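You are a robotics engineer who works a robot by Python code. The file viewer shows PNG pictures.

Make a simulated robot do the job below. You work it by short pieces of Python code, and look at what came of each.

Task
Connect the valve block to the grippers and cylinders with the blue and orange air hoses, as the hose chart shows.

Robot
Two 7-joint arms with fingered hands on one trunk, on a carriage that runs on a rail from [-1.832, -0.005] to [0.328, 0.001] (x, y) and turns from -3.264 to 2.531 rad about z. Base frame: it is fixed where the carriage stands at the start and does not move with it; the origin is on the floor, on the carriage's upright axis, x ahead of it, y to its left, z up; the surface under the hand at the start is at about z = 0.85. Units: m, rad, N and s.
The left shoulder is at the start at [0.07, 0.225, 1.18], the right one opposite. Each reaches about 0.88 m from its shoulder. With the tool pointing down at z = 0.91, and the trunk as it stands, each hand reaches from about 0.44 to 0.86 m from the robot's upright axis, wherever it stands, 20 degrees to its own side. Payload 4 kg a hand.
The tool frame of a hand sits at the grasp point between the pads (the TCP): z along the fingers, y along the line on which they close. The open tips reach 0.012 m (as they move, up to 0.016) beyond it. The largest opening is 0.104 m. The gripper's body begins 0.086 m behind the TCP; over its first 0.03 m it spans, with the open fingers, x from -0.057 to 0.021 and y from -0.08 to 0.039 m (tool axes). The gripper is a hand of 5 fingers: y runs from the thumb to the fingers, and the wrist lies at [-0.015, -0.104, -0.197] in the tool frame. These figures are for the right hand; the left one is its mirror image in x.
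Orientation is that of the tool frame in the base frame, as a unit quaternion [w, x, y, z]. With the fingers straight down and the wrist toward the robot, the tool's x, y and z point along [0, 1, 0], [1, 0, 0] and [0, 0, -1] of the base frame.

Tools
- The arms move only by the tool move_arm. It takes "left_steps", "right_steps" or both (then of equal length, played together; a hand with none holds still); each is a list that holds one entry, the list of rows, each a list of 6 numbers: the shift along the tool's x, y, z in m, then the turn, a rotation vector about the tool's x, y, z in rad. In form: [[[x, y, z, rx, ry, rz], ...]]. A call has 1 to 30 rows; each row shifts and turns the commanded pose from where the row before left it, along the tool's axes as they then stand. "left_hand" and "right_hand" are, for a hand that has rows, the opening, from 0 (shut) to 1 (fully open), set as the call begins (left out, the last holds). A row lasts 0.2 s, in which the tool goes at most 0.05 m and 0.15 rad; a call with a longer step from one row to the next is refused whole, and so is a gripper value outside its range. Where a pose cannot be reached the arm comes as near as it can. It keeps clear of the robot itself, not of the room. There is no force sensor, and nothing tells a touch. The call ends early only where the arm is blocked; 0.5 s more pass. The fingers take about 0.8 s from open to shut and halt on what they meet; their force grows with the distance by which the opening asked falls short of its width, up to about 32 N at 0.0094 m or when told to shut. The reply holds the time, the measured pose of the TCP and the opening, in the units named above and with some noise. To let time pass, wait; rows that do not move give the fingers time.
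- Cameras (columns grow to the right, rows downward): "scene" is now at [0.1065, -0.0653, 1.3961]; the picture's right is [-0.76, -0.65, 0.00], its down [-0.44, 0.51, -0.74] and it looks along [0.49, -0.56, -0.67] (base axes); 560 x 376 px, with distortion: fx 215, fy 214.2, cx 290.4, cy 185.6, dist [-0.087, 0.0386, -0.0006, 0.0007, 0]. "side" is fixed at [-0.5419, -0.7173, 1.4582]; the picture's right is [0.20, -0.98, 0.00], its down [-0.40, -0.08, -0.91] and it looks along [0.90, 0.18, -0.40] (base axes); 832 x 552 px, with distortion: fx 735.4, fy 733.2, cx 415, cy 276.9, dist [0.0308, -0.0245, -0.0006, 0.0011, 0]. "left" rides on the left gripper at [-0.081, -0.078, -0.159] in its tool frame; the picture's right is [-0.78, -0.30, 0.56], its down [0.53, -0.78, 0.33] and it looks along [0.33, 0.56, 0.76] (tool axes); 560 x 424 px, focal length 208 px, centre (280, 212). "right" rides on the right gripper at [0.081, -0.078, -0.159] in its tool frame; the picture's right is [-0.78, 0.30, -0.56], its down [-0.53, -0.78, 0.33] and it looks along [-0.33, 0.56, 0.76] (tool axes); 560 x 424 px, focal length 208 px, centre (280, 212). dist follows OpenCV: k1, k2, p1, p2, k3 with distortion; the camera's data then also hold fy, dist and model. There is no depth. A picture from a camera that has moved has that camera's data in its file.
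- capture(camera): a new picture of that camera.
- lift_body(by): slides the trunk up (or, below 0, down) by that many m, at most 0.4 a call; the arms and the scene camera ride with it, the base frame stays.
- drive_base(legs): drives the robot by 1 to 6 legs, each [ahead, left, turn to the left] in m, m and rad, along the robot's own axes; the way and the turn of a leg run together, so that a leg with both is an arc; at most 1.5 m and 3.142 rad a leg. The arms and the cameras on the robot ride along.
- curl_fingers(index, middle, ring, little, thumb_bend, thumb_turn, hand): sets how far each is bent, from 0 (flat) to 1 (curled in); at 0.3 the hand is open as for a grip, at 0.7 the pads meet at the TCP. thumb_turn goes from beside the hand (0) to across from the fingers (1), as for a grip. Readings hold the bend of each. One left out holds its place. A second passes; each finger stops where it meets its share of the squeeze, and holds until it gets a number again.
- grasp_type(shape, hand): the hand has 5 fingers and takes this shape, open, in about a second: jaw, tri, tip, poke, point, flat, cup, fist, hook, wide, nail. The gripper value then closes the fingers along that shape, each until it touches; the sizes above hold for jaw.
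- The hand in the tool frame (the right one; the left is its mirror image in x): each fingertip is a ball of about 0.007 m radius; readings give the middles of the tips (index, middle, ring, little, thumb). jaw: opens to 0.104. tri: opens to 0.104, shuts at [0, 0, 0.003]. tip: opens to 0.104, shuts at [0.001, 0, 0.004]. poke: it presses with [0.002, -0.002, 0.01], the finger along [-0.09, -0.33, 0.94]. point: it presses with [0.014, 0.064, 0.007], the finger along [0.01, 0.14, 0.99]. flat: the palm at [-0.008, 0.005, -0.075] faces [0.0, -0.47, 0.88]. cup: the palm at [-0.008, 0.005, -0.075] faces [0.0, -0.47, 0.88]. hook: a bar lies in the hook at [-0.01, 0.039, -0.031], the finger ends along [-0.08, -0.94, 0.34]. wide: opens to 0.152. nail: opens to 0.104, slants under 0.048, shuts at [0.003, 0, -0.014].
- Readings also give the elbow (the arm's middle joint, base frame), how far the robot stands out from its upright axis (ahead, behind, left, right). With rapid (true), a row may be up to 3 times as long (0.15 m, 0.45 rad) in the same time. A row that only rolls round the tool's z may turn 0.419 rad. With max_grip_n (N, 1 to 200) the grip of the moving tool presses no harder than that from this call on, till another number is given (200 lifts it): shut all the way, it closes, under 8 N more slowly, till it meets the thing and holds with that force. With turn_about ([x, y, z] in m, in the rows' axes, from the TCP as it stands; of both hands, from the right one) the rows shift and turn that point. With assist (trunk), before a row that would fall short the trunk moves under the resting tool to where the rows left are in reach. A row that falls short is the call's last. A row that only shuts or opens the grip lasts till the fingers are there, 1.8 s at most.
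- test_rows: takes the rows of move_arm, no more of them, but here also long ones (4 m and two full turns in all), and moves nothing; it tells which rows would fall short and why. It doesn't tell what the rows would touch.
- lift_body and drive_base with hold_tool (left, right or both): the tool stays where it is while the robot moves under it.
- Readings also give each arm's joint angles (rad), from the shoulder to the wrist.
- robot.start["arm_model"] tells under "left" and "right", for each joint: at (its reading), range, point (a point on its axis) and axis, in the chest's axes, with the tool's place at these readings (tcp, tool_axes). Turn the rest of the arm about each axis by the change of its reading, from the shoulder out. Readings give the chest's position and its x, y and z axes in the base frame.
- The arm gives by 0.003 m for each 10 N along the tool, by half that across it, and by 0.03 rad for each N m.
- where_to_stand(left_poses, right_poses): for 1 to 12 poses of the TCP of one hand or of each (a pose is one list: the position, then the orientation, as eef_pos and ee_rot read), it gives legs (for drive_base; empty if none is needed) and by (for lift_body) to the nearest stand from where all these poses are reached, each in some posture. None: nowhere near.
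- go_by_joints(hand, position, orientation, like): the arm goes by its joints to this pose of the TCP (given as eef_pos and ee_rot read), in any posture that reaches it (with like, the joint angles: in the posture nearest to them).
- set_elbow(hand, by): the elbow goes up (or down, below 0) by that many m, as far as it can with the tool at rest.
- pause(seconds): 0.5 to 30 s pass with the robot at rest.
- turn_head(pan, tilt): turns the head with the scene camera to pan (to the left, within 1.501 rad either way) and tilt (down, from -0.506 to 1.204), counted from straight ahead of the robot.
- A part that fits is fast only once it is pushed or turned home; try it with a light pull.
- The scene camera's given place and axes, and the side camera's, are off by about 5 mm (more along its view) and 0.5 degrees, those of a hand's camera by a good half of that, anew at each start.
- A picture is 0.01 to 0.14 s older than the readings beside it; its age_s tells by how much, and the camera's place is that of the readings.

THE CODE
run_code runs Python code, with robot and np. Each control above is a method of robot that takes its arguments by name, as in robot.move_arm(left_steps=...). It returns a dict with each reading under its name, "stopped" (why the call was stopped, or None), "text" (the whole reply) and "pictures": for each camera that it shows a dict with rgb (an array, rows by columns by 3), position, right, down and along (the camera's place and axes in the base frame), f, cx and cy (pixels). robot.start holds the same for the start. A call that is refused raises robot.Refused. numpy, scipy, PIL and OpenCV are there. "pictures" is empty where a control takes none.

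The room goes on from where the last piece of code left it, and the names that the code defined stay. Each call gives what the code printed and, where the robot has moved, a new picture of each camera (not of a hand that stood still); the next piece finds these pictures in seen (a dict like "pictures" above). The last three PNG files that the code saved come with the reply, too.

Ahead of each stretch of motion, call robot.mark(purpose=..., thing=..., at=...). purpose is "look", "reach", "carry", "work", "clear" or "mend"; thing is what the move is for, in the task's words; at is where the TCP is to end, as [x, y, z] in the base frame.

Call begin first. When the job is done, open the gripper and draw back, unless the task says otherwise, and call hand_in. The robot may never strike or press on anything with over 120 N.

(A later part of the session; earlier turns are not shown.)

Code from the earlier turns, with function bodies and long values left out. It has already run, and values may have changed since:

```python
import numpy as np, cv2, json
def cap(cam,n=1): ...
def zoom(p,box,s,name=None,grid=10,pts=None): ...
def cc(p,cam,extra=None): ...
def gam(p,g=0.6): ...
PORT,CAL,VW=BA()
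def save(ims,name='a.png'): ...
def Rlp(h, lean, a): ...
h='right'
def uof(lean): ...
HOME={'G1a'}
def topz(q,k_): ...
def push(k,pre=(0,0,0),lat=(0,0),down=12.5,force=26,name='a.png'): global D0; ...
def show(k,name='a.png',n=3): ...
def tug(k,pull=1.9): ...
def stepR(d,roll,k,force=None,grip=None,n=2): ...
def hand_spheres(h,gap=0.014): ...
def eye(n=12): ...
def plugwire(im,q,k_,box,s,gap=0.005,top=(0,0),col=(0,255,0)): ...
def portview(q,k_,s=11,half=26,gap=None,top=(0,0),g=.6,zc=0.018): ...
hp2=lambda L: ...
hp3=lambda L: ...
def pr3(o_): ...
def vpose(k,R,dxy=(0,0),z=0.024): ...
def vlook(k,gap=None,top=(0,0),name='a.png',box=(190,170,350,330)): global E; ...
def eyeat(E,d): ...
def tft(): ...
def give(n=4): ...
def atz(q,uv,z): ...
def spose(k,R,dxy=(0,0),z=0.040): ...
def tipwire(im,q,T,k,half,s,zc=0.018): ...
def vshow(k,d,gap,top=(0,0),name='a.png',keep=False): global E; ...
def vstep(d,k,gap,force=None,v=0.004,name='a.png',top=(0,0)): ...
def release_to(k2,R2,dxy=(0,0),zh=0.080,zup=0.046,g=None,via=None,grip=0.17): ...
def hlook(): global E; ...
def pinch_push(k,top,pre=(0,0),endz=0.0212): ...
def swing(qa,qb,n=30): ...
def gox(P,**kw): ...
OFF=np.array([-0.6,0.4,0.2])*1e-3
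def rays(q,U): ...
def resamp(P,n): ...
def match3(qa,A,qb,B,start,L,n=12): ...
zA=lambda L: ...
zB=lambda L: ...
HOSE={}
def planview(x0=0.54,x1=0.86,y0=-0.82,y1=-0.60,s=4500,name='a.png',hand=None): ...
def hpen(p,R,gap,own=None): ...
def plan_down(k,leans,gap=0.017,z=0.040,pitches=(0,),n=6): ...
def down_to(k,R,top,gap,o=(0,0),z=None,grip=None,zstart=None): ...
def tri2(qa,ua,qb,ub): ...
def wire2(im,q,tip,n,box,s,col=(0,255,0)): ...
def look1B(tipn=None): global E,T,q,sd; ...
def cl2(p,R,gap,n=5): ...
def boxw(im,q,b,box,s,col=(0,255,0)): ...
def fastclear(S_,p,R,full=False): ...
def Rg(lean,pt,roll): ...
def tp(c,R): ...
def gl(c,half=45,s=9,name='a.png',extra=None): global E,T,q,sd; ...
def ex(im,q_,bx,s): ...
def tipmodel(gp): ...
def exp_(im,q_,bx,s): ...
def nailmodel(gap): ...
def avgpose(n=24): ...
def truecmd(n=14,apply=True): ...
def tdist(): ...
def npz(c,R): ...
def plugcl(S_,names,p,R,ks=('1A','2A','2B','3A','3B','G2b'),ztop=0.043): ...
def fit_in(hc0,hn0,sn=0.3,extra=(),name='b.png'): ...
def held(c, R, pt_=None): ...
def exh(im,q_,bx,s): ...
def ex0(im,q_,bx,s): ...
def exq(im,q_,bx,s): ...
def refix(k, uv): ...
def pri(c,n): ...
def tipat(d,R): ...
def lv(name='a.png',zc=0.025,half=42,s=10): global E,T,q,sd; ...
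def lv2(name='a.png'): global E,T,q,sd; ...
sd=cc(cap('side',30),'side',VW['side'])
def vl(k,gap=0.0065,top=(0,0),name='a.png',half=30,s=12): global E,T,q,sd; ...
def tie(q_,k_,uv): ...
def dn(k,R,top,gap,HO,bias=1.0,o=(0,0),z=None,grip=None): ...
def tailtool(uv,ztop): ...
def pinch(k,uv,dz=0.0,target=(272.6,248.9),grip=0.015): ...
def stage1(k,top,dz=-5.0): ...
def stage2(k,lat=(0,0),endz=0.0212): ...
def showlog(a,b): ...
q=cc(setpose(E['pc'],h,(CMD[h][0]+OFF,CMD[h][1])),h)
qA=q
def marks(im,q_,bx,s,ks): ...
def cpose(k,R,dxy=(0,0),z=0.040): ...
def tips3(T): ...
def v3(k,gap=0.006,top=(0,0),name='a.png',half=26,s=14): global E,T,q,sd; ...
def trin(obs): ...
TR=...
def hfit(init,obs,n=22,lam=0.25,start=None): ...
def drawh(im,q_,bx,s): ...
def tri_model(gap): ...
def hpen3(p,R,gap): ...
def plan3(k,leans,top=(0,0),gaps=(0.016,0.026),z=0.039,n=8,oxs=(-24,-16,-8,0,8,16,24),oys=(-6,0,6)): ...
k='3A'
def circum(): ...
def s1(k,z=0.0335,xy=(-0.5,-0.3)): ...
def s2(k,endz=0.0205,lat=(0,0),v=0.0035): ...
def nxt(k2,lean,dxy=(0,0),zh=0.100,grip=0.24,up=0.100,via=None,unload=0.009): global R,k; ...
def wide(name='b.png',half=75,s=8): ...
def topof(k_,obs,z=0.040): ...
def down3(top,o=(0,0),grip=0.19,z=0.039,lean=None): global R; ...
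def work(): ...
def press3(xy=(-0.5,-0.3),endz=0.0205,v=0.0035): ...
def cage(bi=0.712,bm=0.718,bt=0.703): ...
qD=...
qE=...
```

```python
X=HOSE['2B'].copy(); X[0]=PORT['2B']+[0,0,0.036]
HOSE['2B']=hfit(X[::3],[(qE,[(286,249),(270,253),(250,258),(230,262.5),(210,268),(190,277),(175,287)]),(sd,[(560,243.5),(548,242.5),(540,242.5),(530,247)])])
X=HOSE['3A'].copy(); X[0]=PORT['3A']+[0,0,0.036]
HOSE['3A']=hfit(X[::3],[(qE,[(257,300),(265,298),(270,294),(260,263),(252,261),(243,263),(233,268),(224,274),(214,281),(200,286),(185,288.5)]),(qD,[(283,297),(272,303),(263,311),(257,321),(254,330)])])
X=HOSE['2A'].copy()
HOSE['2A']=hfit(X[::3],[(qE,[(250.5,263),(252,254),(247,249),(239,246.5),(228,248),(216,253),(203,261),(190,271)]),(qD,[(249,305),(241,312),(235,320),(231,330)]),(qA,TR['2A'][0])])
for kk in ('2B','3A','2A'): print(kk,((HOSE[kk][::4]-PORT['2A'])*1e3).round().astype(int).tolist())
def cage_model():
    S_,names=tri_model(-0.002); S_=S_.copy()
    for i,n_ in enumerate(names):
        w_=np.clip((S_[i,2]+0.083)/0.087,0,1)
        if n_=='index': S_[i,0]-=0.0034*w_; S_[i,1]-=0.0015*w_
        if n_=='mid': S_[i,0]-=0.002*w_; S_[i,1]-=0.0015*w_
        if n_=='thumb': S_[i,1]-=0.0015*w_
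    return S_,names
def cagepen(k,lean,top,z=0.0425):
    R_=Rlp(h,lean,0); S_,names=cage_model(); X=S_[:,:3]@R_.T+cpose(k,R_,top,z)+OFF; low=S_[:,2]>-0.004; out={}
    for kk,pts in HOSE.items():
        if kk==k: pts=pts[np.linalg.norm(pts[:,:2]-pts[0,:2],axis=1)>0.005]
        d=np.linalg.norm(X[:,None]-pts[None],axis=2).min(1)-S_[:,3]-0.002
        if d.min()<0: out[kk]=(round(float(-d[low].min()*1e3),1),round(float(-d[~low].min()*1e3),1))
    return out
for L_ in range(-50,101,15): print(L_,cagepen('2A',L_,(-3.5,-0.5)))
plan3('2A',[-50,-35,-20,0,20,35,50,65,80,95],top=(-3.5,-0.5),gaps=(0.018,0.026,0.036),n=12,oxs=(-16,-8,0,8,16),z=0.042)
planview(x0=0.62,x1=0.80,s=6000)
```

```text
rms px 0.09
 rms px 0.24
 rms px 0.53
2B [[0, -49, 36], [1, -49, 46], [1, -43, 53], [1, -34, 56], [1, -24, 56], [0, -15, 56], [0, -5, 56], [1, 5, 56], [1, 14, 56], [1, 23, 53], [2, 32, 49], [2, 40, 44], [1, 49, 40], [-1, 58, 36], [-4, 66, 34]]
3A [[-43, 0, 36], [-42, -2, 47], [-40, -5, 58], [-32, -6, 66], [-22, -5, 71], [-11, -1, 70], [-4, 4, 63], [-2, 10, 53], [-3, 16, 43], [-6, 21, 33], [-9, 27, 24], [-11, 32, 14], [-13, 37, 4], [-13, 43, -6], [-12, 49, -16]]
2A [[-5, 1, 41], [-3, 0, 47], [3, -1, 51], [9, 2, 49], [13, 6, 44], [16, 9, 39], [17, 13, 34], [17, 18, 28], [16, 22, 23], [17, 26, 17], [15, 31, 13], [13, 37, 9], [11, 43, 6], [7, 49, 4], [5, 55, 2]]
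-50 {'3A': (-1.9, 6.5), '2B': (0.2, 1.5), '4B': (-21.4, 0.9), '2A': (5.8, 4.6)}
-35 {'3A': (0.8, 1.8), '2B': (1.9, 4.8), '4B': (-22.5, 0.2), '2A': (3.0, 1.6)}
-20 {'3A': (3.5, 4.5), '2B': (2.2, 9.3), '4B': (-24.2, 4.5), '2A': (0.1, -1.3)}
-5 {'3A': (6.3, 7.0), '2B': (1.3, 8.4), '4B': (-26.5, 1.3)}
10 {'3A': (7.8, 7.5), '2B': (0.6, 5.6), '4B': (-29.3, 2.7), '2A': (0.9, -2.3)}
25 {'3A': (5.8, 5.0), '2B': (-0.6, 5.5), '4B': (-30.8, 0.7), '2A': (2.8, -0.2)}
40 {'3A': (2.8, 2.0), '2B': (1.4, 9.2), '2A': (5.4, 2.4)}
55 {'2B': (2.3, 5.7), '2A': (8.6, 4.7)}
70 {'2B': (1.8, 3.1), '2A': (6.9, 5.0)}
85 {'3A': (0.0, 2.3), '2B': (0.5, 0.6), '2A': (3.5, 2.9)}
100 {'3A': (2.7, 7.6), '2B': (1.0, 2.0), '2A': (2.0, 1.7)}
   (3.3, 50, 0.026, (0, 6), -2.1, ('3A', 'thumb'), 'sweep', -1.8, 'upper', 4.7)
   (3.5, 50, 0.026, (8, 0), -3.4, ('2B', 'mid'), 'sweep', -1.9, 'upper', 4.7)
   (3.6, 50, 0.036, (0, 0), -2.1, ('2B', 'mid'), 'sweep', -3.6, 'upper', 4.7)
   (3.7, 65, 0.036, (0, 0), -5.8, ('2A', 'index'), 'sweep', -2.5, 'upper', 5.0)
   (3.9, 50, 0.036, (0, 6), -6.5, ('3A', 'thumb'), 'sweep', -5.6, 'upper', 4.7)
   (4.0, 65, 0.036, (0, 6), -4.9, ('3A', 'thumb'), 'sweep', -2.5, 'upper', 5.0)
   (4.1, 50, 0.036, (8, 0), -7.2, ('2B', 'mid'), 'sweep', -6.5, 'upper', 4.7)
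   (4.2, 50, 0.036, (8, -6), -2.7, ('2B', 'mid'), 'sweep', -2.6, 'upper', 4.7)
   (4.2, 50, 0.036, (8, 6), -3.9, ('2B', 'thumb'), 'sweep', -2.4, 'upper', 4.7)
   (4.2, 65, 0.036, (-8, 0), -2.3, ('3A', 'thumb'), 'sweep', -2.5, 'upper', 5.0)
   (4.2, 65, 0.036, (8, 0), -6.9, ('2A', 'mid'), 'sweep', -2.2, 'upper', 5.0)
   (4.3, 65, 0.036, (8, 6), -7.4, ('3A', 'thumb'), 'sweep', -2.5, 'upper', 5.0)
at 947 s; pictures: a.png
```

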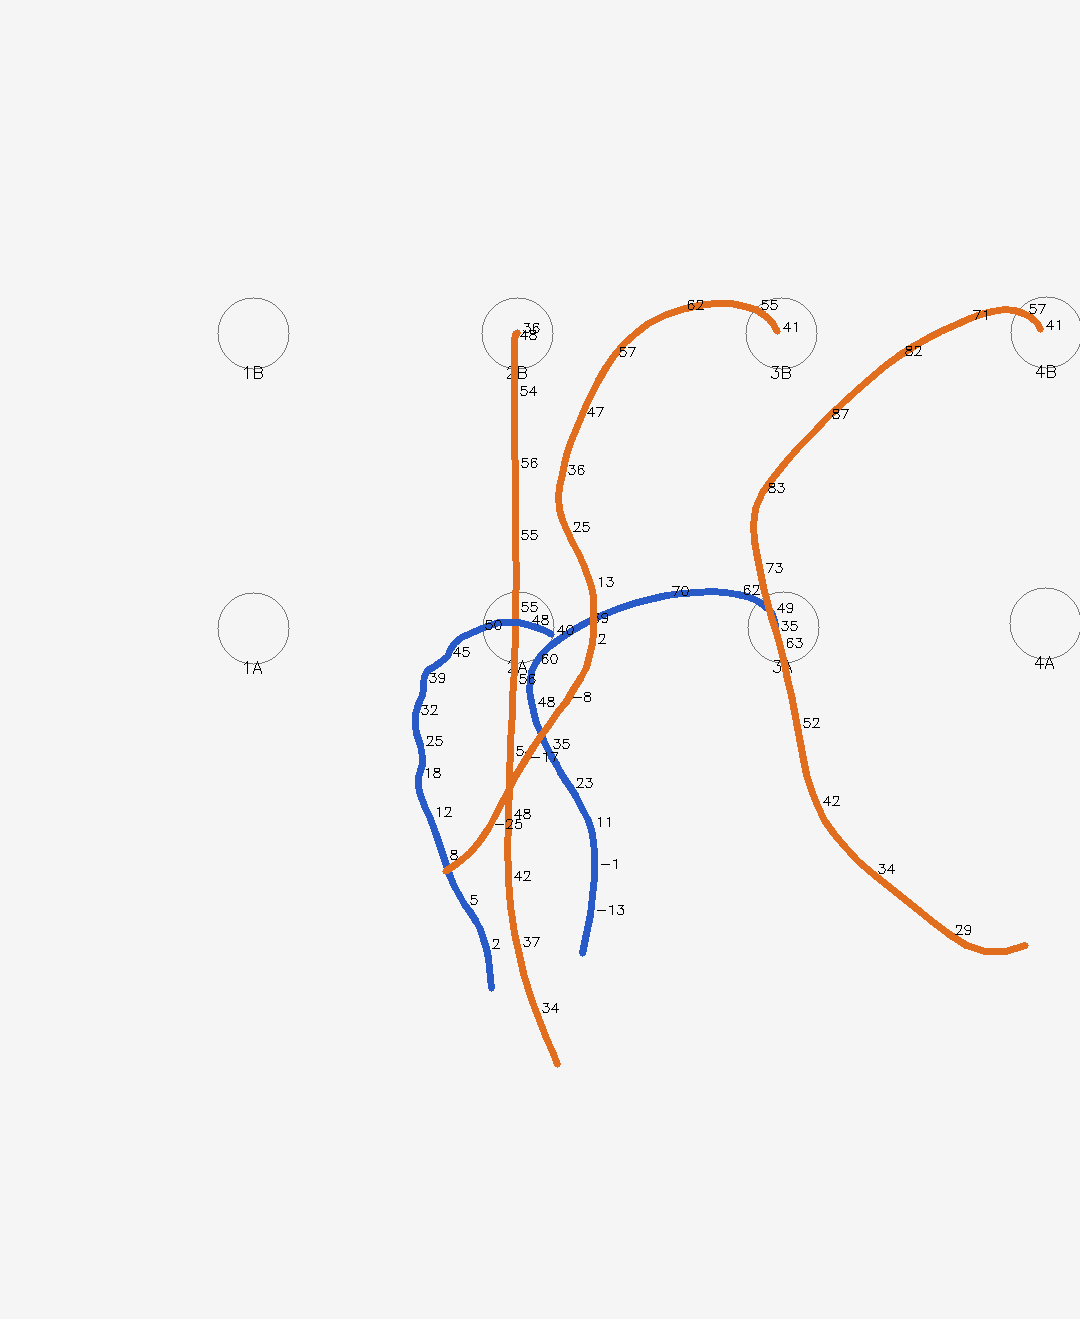

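```python
plan3('2A',[42],top=(-3.5,-0.5),gaps=(0.030,0.036,0.042),n=5,oxs=(-4,0,4,8),oys=(-4,0,4,8),z=0.042)
```

```text
(5.1, 42, 0.03, (4, 4), -2.6, ('3A', 'thumb'), 'sweep', -0.7, 'upper', 10.0)
   (5.3, 42, 0.03, (8, 0), -3.0, ('2B', 'mid'), 'sweep', -2.3, 'upper', 10.0)
   (5.4, 42, 0.036, (4, 0), -2.0, ('2B', 'mid'), 'sweep', -3.1, 'upper', 10.0)
   (5.5, 42, 0.036, (4, 4), -4.6, ('2B', 'mid'), 'sweep', -3.4, 'upper', 10.0)
   (5.6, 42, 0.036, (0, 8), -3.2, ('3A', 'thumb'), 'sweep', -2.1, 'upper', 10.0)
at 947 s; pictures: none, as the robot has not moved
```

```python
top=(-3.5,-0.5)
if down3(top,o=(5,4),grip=0.33,z=0.042,lean=42):
    print(give(0)[0].round(1)); v3(k,0.006,top,name='b.png'); work(); cage(0.710,0.714,0.703); v3(k,0.006,top)
```

```text
[ 0.2  0.4 -0.4]
 give [ 0.2  0.4 -0.4] tips [[20.2, -10.3, 40.8], [8.0, -21.3, 40.5], [-19.2, 20.1, 42.2]]
 tips idx [6.5 5.9 3.4] mid [-11.1   7.3   2.4] thumb [ 0.9 -7.8  2.5] bend [0.71, 0.7, 0.95, 0.96, 0.69, 1.0]
 cage centre [-2.7  1.7] R 10.1 z [3.4 2.4 2.5]
 give [ 0.7  0.2 -0.3] tips [[6.7, 1.6, 41.0], [-5.4, -11.2, 42.0], [-6.6, 8.0, 41.9]]
at 950 s; pictures: scene, right, side, b.png, a.png
```

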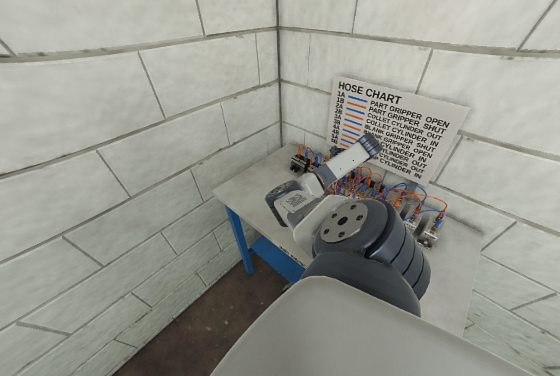

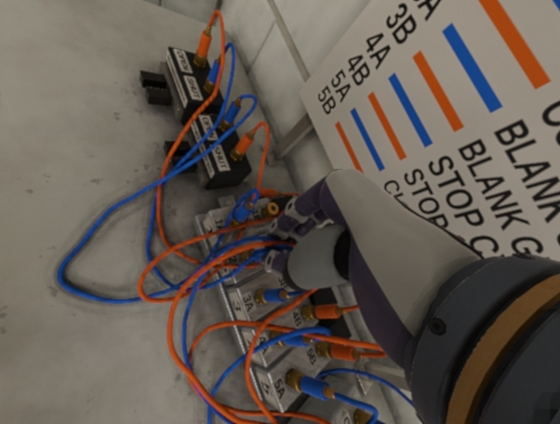

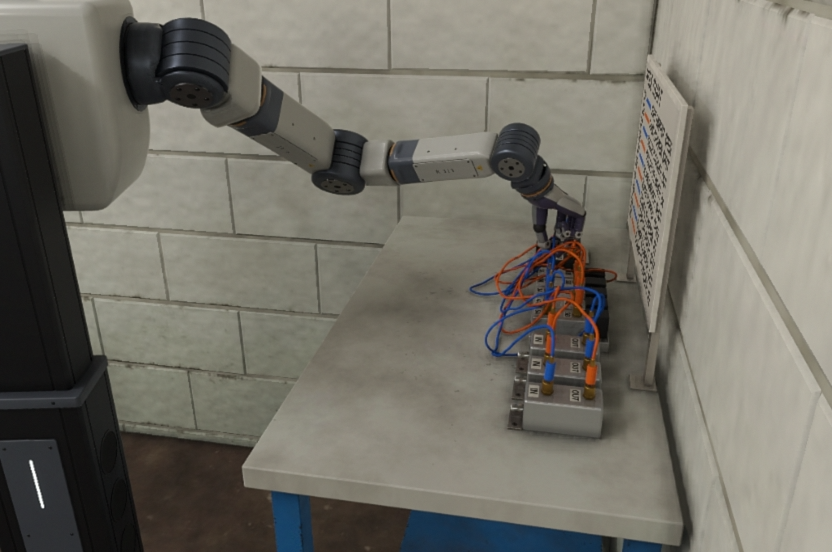

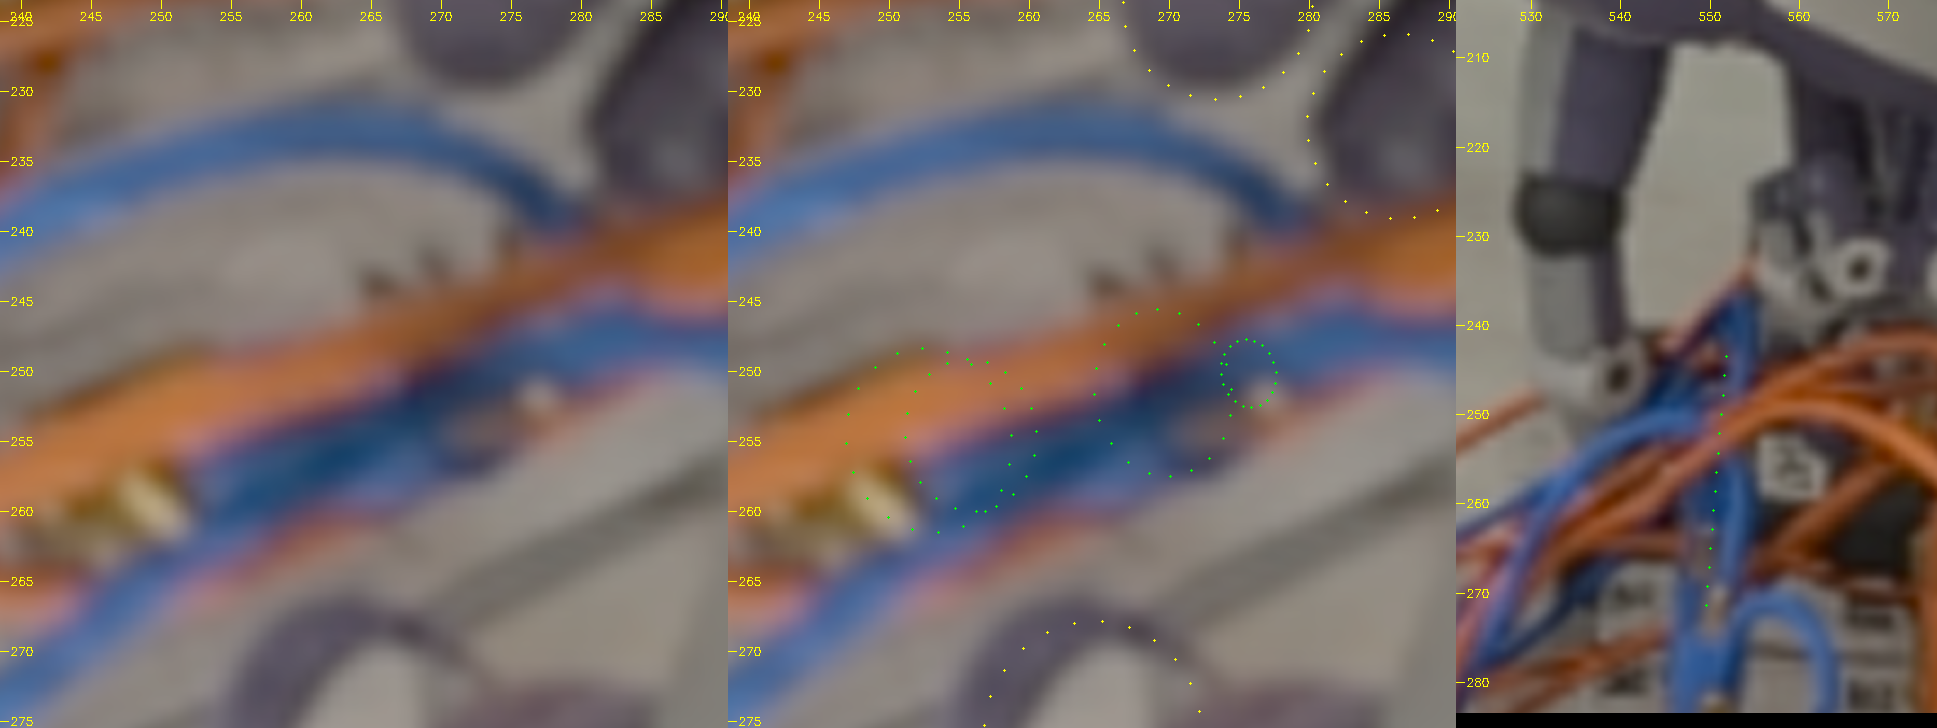

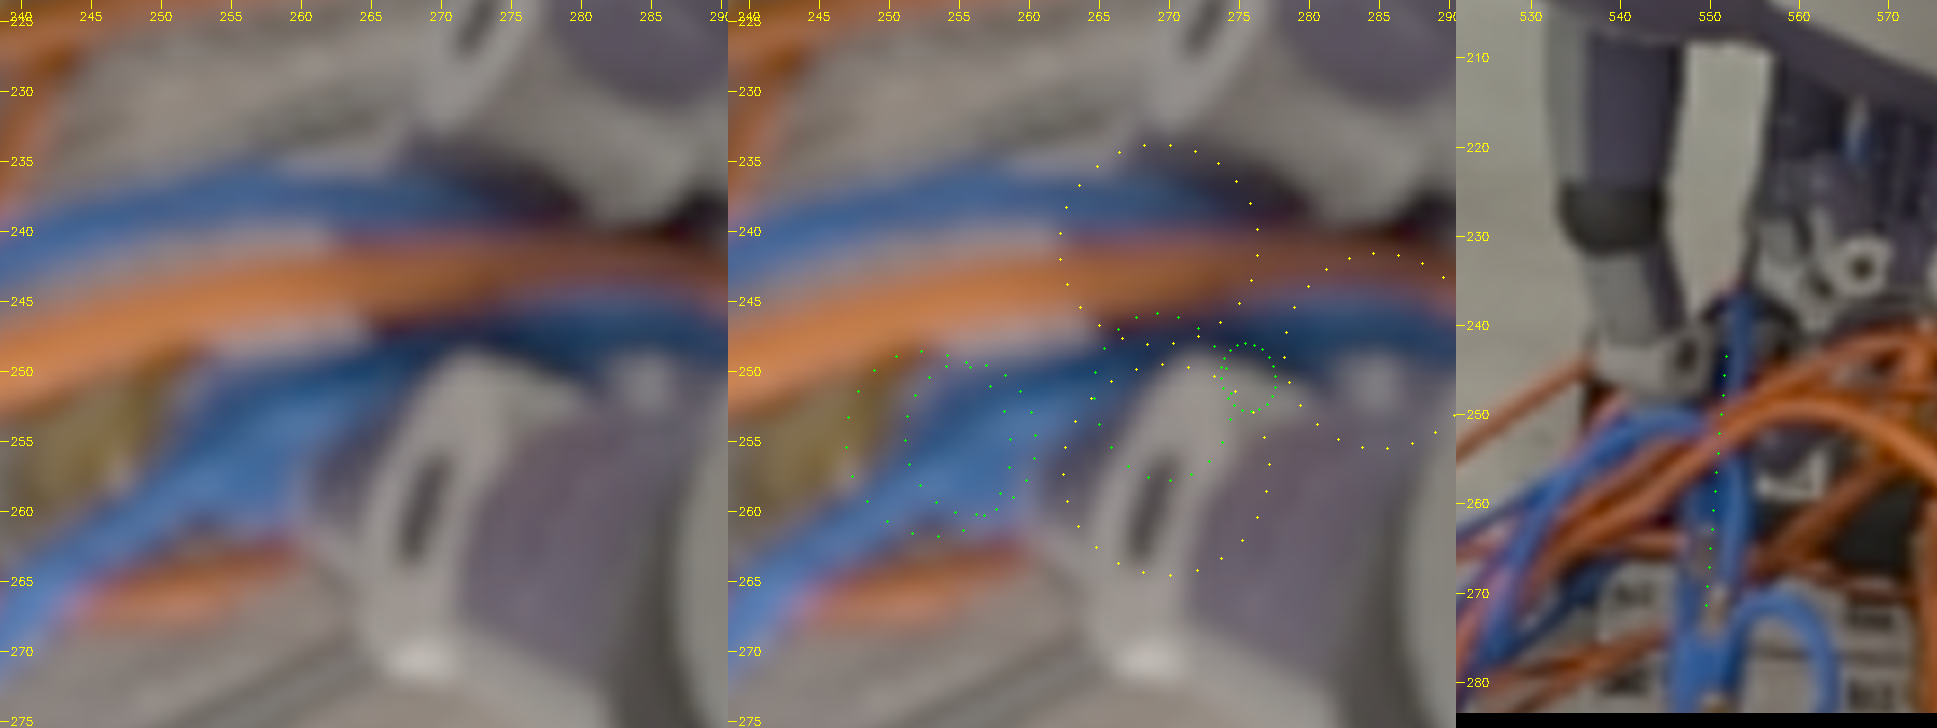

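```python
cage(0.716,0.724,0.706)
TC3=np.array([-0.0028,0.0010,0.0026])
s1(k,z=0.0340,xy=(0.0,-0.2)); v3(k,0.006,(0,0))
```

```text
tips idx [6.2 3.3 2. ] mid [-10.4  12.7   5.1] thumb [-2.6 -8.9  3.3] bend [0.72, 0.66, 0.95, 0.96, 0.7, 1.0]
 cage centre [-5.3  2.3] R 11.6 z [2.  5.1 3.3]
 tips idx [6.  1.7 1.9] mid [-10.2   4.6   1.4] thumb [ -0.6 -10.3   3.9] bend [0.72, 0.72, 0.95, 0.96, 0.68, 1.0]
 cage centre [-2.9 -1.2] R 9.4 z [1.9 1.4 3.9]
 tips z 36.6  ~9 N
 give [-0.9 -0.7  2.6] tips [[6.6, 4.8, 37.3], [-3.5, -8.2, 37.8], [-6.4, 9.3, 35.3]]
at 953 s; pictures: scene, right, side, a.png
```

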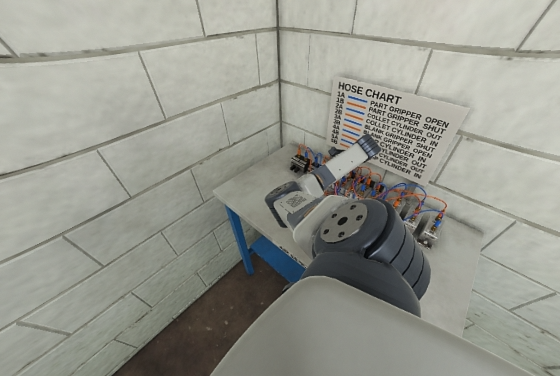

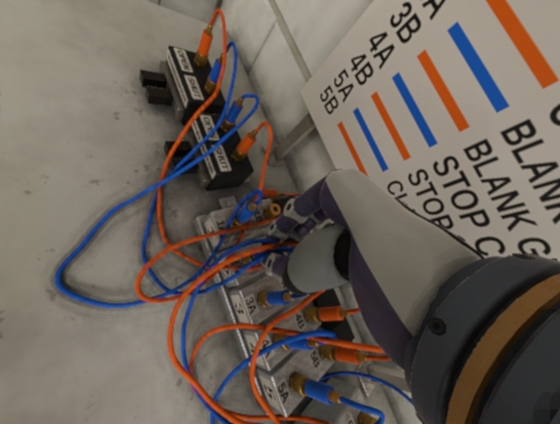

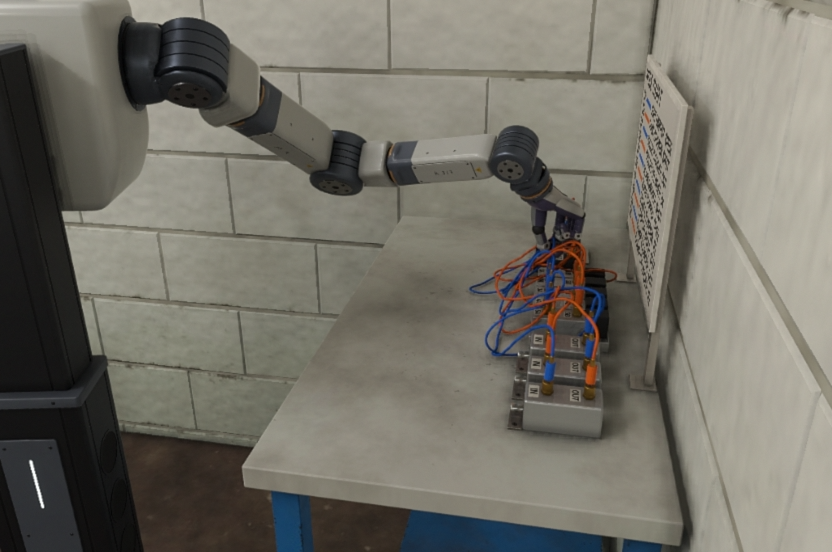

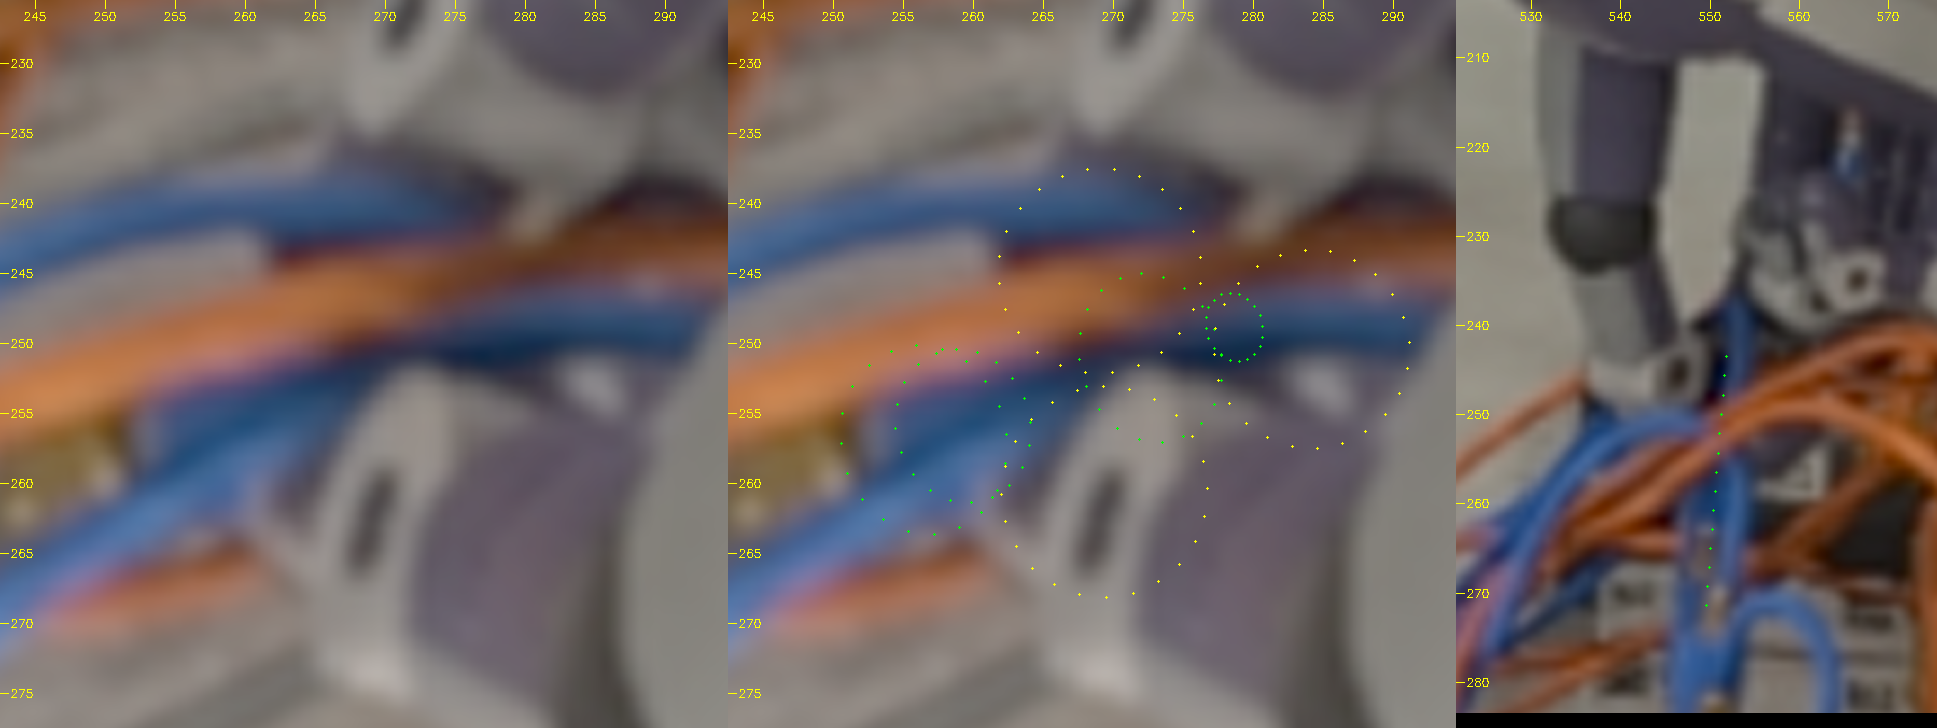

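```python
g=s2(k,lat=(1.2,-1.2),v=0.004); v3(k,0.0,(0,0))
```

```text
tips idx [5.7 2.  0.2] mid [-10.1   1.5  -1.8] thumb [  0.1 -10.5   0.2] bend [0.72, 0.73, 0.95, 0.96, 0.63, 1.0]
 cage centre [-2.1 -2. ] R 8.8 z [ 0.2 -1.8  0.2]
 tips z 28.7  ~27 N
 give [-0.1  0.2  8.2] tips [[8.1, 3.7, 31.1], [-4.0, -6.5, 33.1], [-4.4, 9.2, 31.1]]
at 955 s; pictures: scene, right, side, a.png
```

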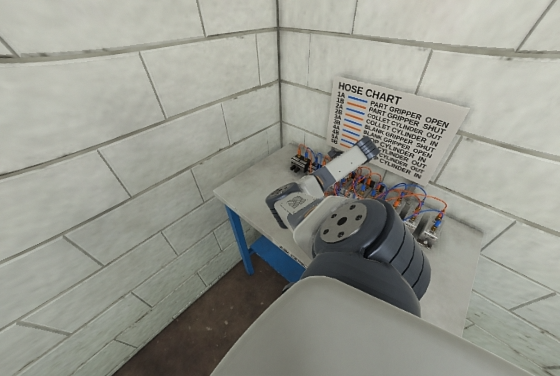

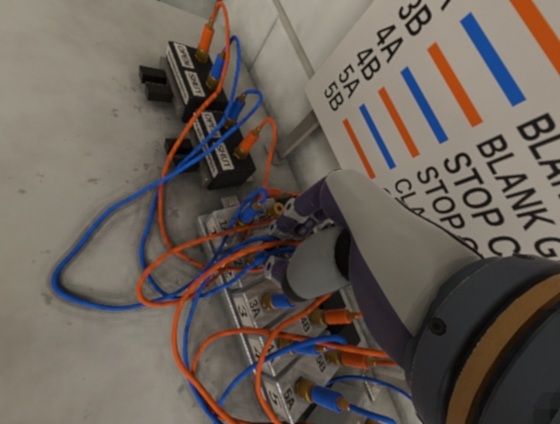

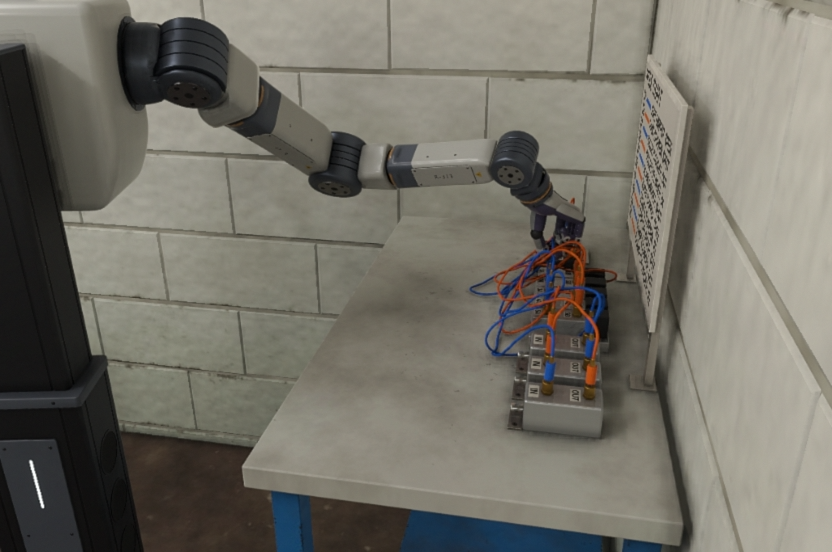

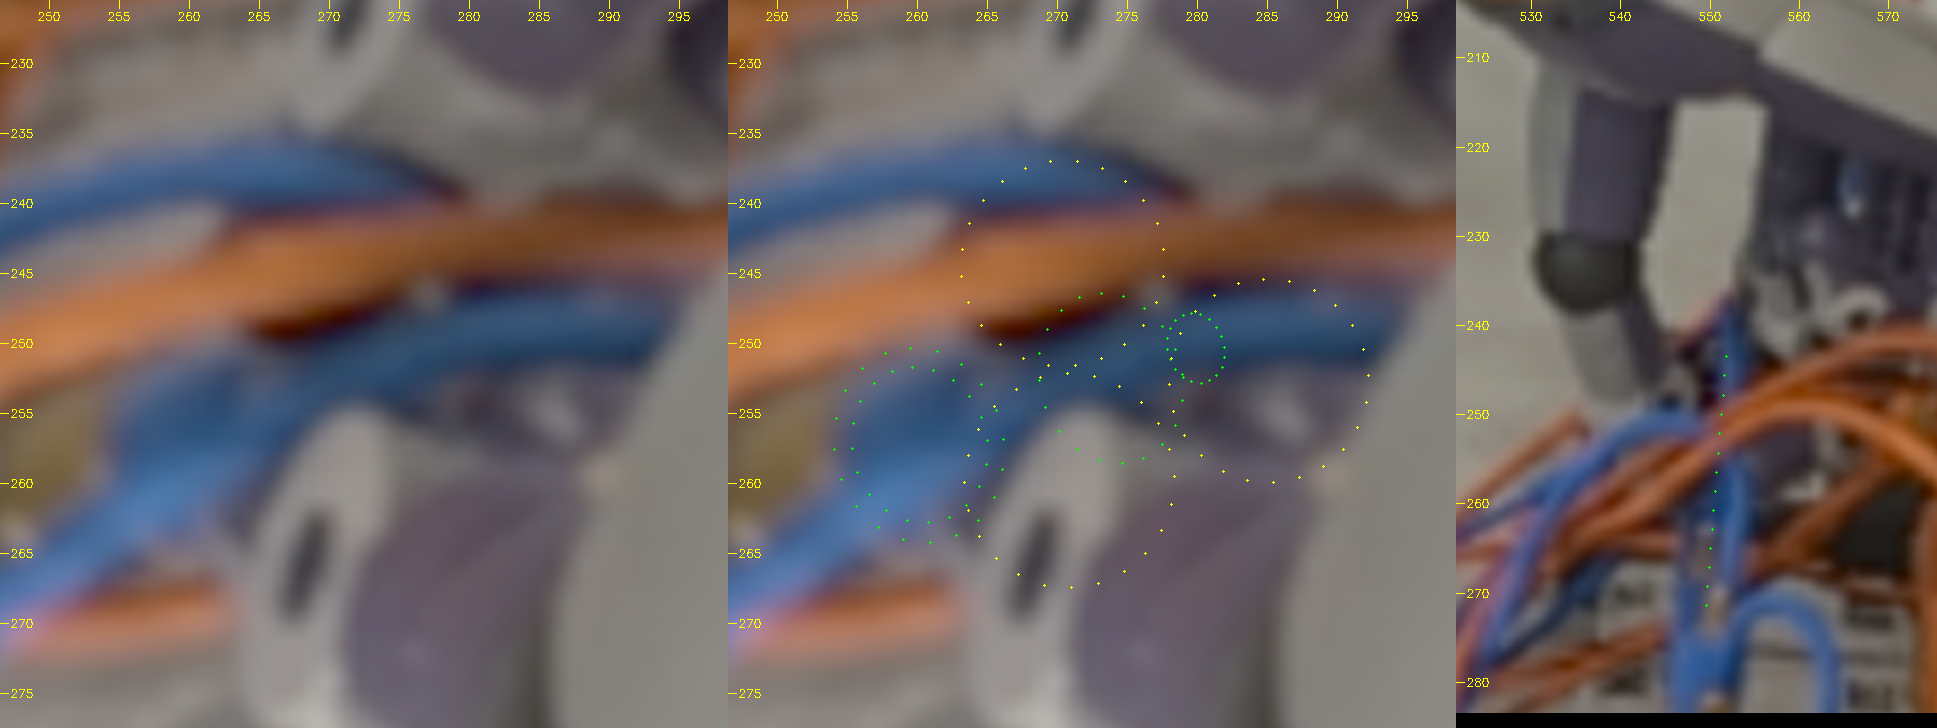

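```python
HOME.add('2A'); qF=q
KS=['4A','4B','5A','5B','C1i','C1o']
bx=(150,280,370,424); save([marks(zoom(gam(qE,.55),bx,7,grid=10),qE,bx,7,KS)],'a.png')
bx=(250,250,400,390); save([marks(zoom(gam(qD,.55),bx,8,grid=10),qD,bx,8,KS)],'b.png')
sdd=cc(cap('side',30),'side',VW['side']); bx=(480,230,620,380); save([marks(zoom(gam(sdd,.7),bx,9,grid=10),sdd,bx,9,KS+['C2i','C2o','C3i','C3o'])],'c.png')
```

```text
at 955 s; pictures: a.png, b.png, c.png
```

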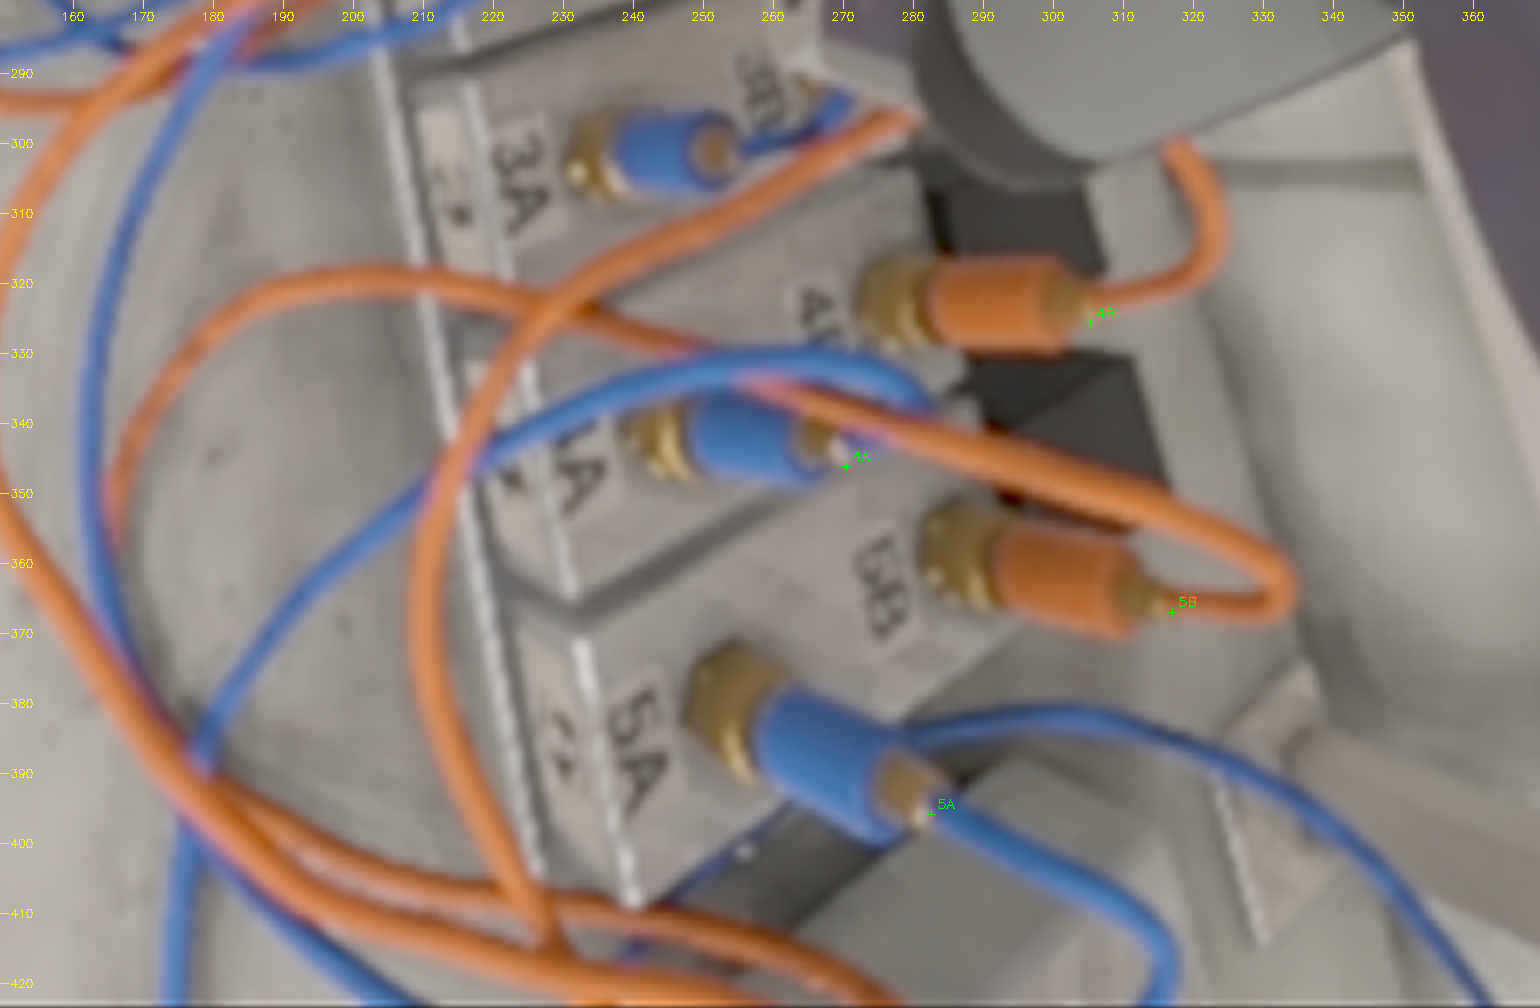

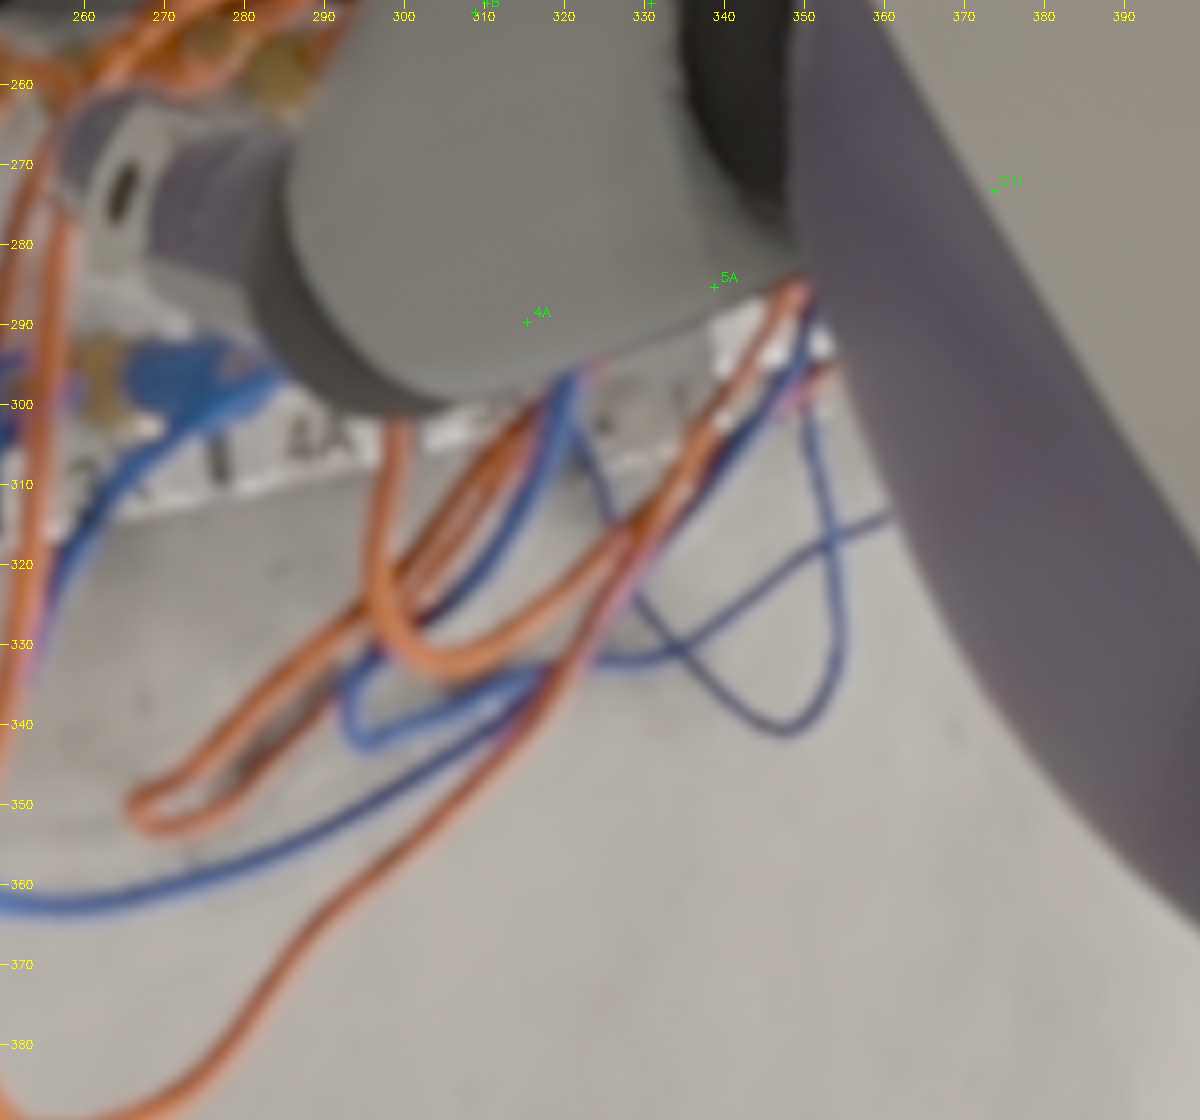

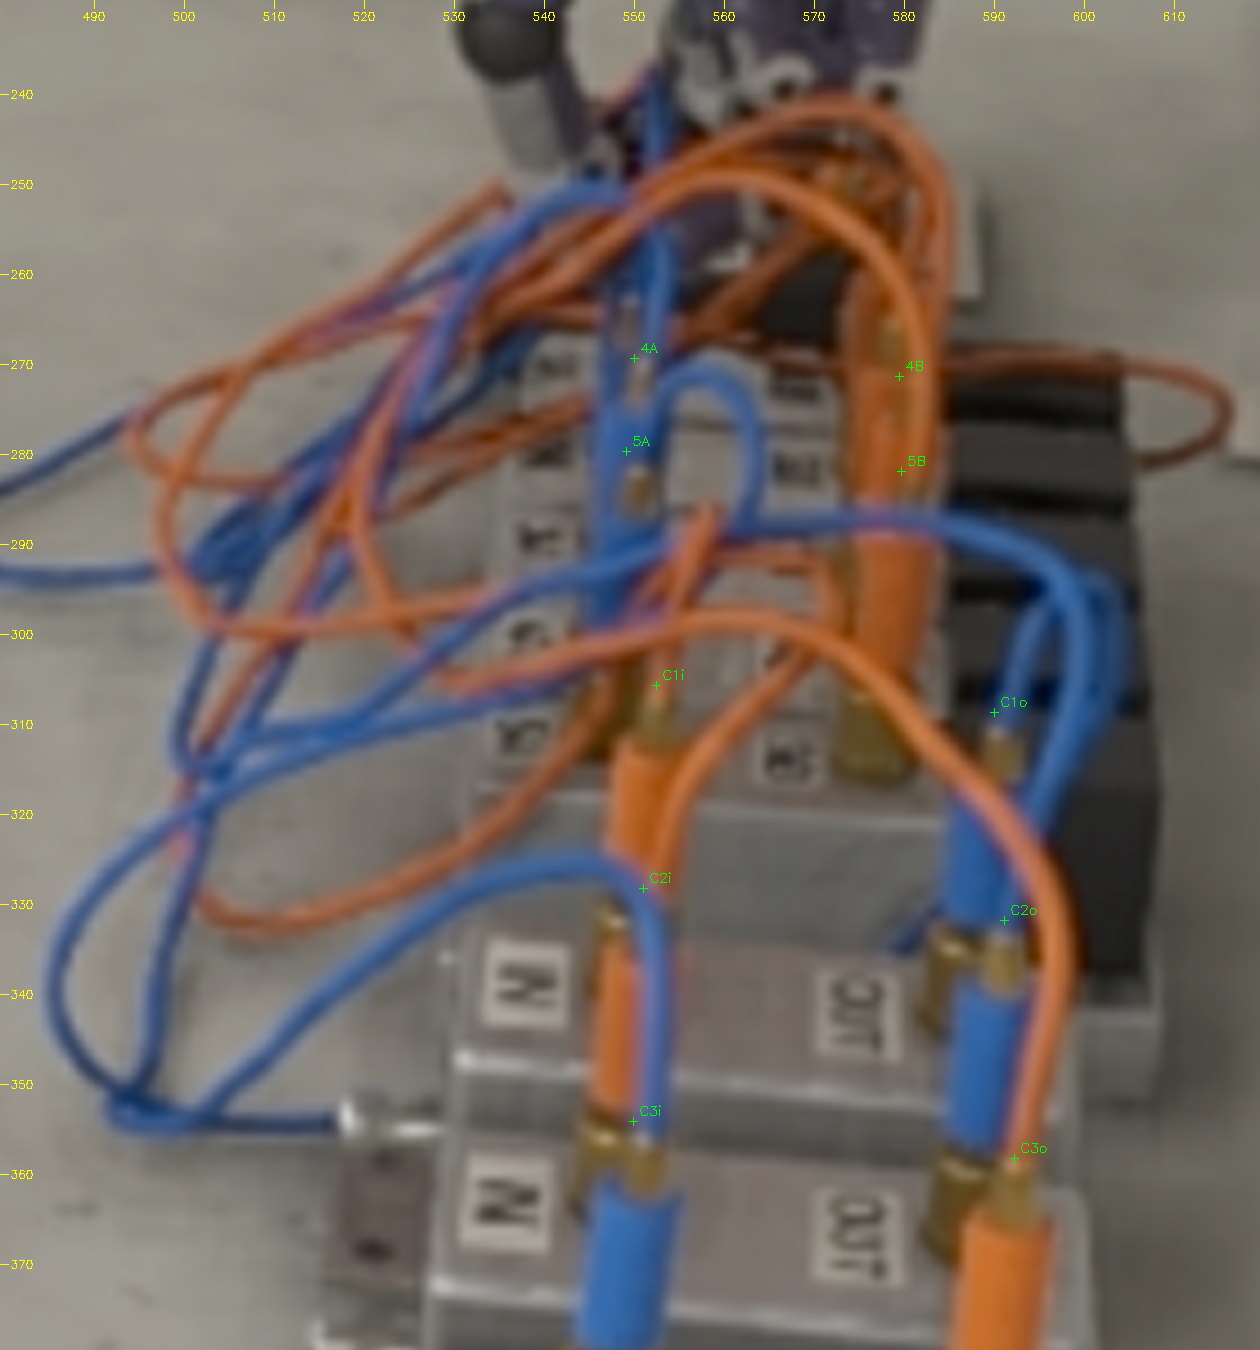

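```python
def ini(kk,L): return PORT[kk]+np.array(L,float)*1e-3
HOSE['4A']=hfit(ini('4A',[(1,0,41),(3,-3,56),(10,2,70),(14,16,68),(14,30,52),(8,42,30),(-5,55,5),(-20,65,-20)]),[(qE,[(269.5,343),(276,342),(281,338),(277,333),(265,330.5),(250,332),(235,337),(218,345),(200,357),(187,371),(178,388)]),(sdd,[(552,262),(552,255),(548,251),(542,251.5),(535,257),(529,267),(522,283),(513,298)])])
HOSE['5B']=hfit(ini('5B',[(1,-1,41),(4,-2,60),(14,8,78),(28,28,76),(42,48,58),(52,66,36),(58,84,12),(50,100,-15)]),[(qE,[(315,366),(325,366.5),(333,364),(330,359),(315,352),(295,345),(275,339),(255,333),(235,325),(215,320),(195,320),(180,328)]),(sdd,[(583,274),(581,262),(574,253),(562,249),(552,252),(545,259),(525,272),(517,288)])])
HOSE['5A']=hfit(ini('5A',[(0,-2,41),(-2,-4,54),(-10,-10,66),(-25,-20,66),(-42,-20,58),(-58,-8,48),(-70,15,40)]),[(qE,[(282,393),(295,400),(308,408),(316,416),(314,423)]),(sdd,[(552,274),(556,270.5),(561,273),(563,281),(561,290),(555,297),(545,303)])])
X=HOSE['4B'].copy(); HOSE['4B']=hfit(X[::3],[(qE,[(305,322.5),(315,321),(322,315),(322,306),(317,300),(278,296),(265,303),(250,311),(235,318),(224,327),(215,345),(210,365)]),(qD,[(299,302),(297,315),(298,327)])])
for kk in ('4A','5B','5A','4B'): print(kk,((HOSE[kk][::5]-PORT[kk])*1e3).round().astype(int).tolist())
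planview(x0=0.50,x1=0.74,s=5000)
for kk,uv in (('4B',(304.3,322.7)),('4A',(269,342.7)),('5B',(315,365.5)),('5A',(282,393.3))): print(kk,((atz(qE,uv,PORT[kk][2]+0.040)-PORT[kk])*1e3).round(1))
```

```text
rms px 0.16
 rms px 0.4
 rms px 0.32
 rms px 0.25
4A [[2, 0, 41], [5, -2, 55], [13, 0, 66], [22, 11, 67], [25, 22, 58], [24, 31, 46], [21, 36, 33], [17, 41, 20], [13, 46, 7], [9, 51, -6], [3, 58, -17], [-5, 69, -22]]
5B [[1, 0, 40], [3, -4, 59], [12, 2, 75], [24, 15, 84], [36, 30, 83], [47, 43, 75], [55, 54, 61], [63, 65, 47], [73, 76, 34], [81, 87, 21], [86, 96, 4], [85, 104, -14]]
5A [[1, -1, 40], [-1, -3, 51], [-5, -7, 59], [-11, -12, 66], [-20, -11, 67], [-29, -17, 67], [-37, -21, 63], [-45, -22, 56], [-53, -19, 49], [-59, -14, 43], [-65, -7, 38], [-70, 1, 34]]
4B [[2, -1, 41], [5, -2, 57], [11, -2, 72], [22, 3, 83], [34, 13, 86], [44, 26, 83], [47, 39, 74], [45, 51, 63], [41, 64, 53], [39, 78, 46], [33, 91, 39], [20, 100, 33]]
4B [ 2.7 -1.4 40. ]
4A [ 2.8 -0.3 40. ]
5B [ 1.5  0.6 40. ]
5A [ 1.  -1.1 40. ]
at 955 s; pictures: a.png
```

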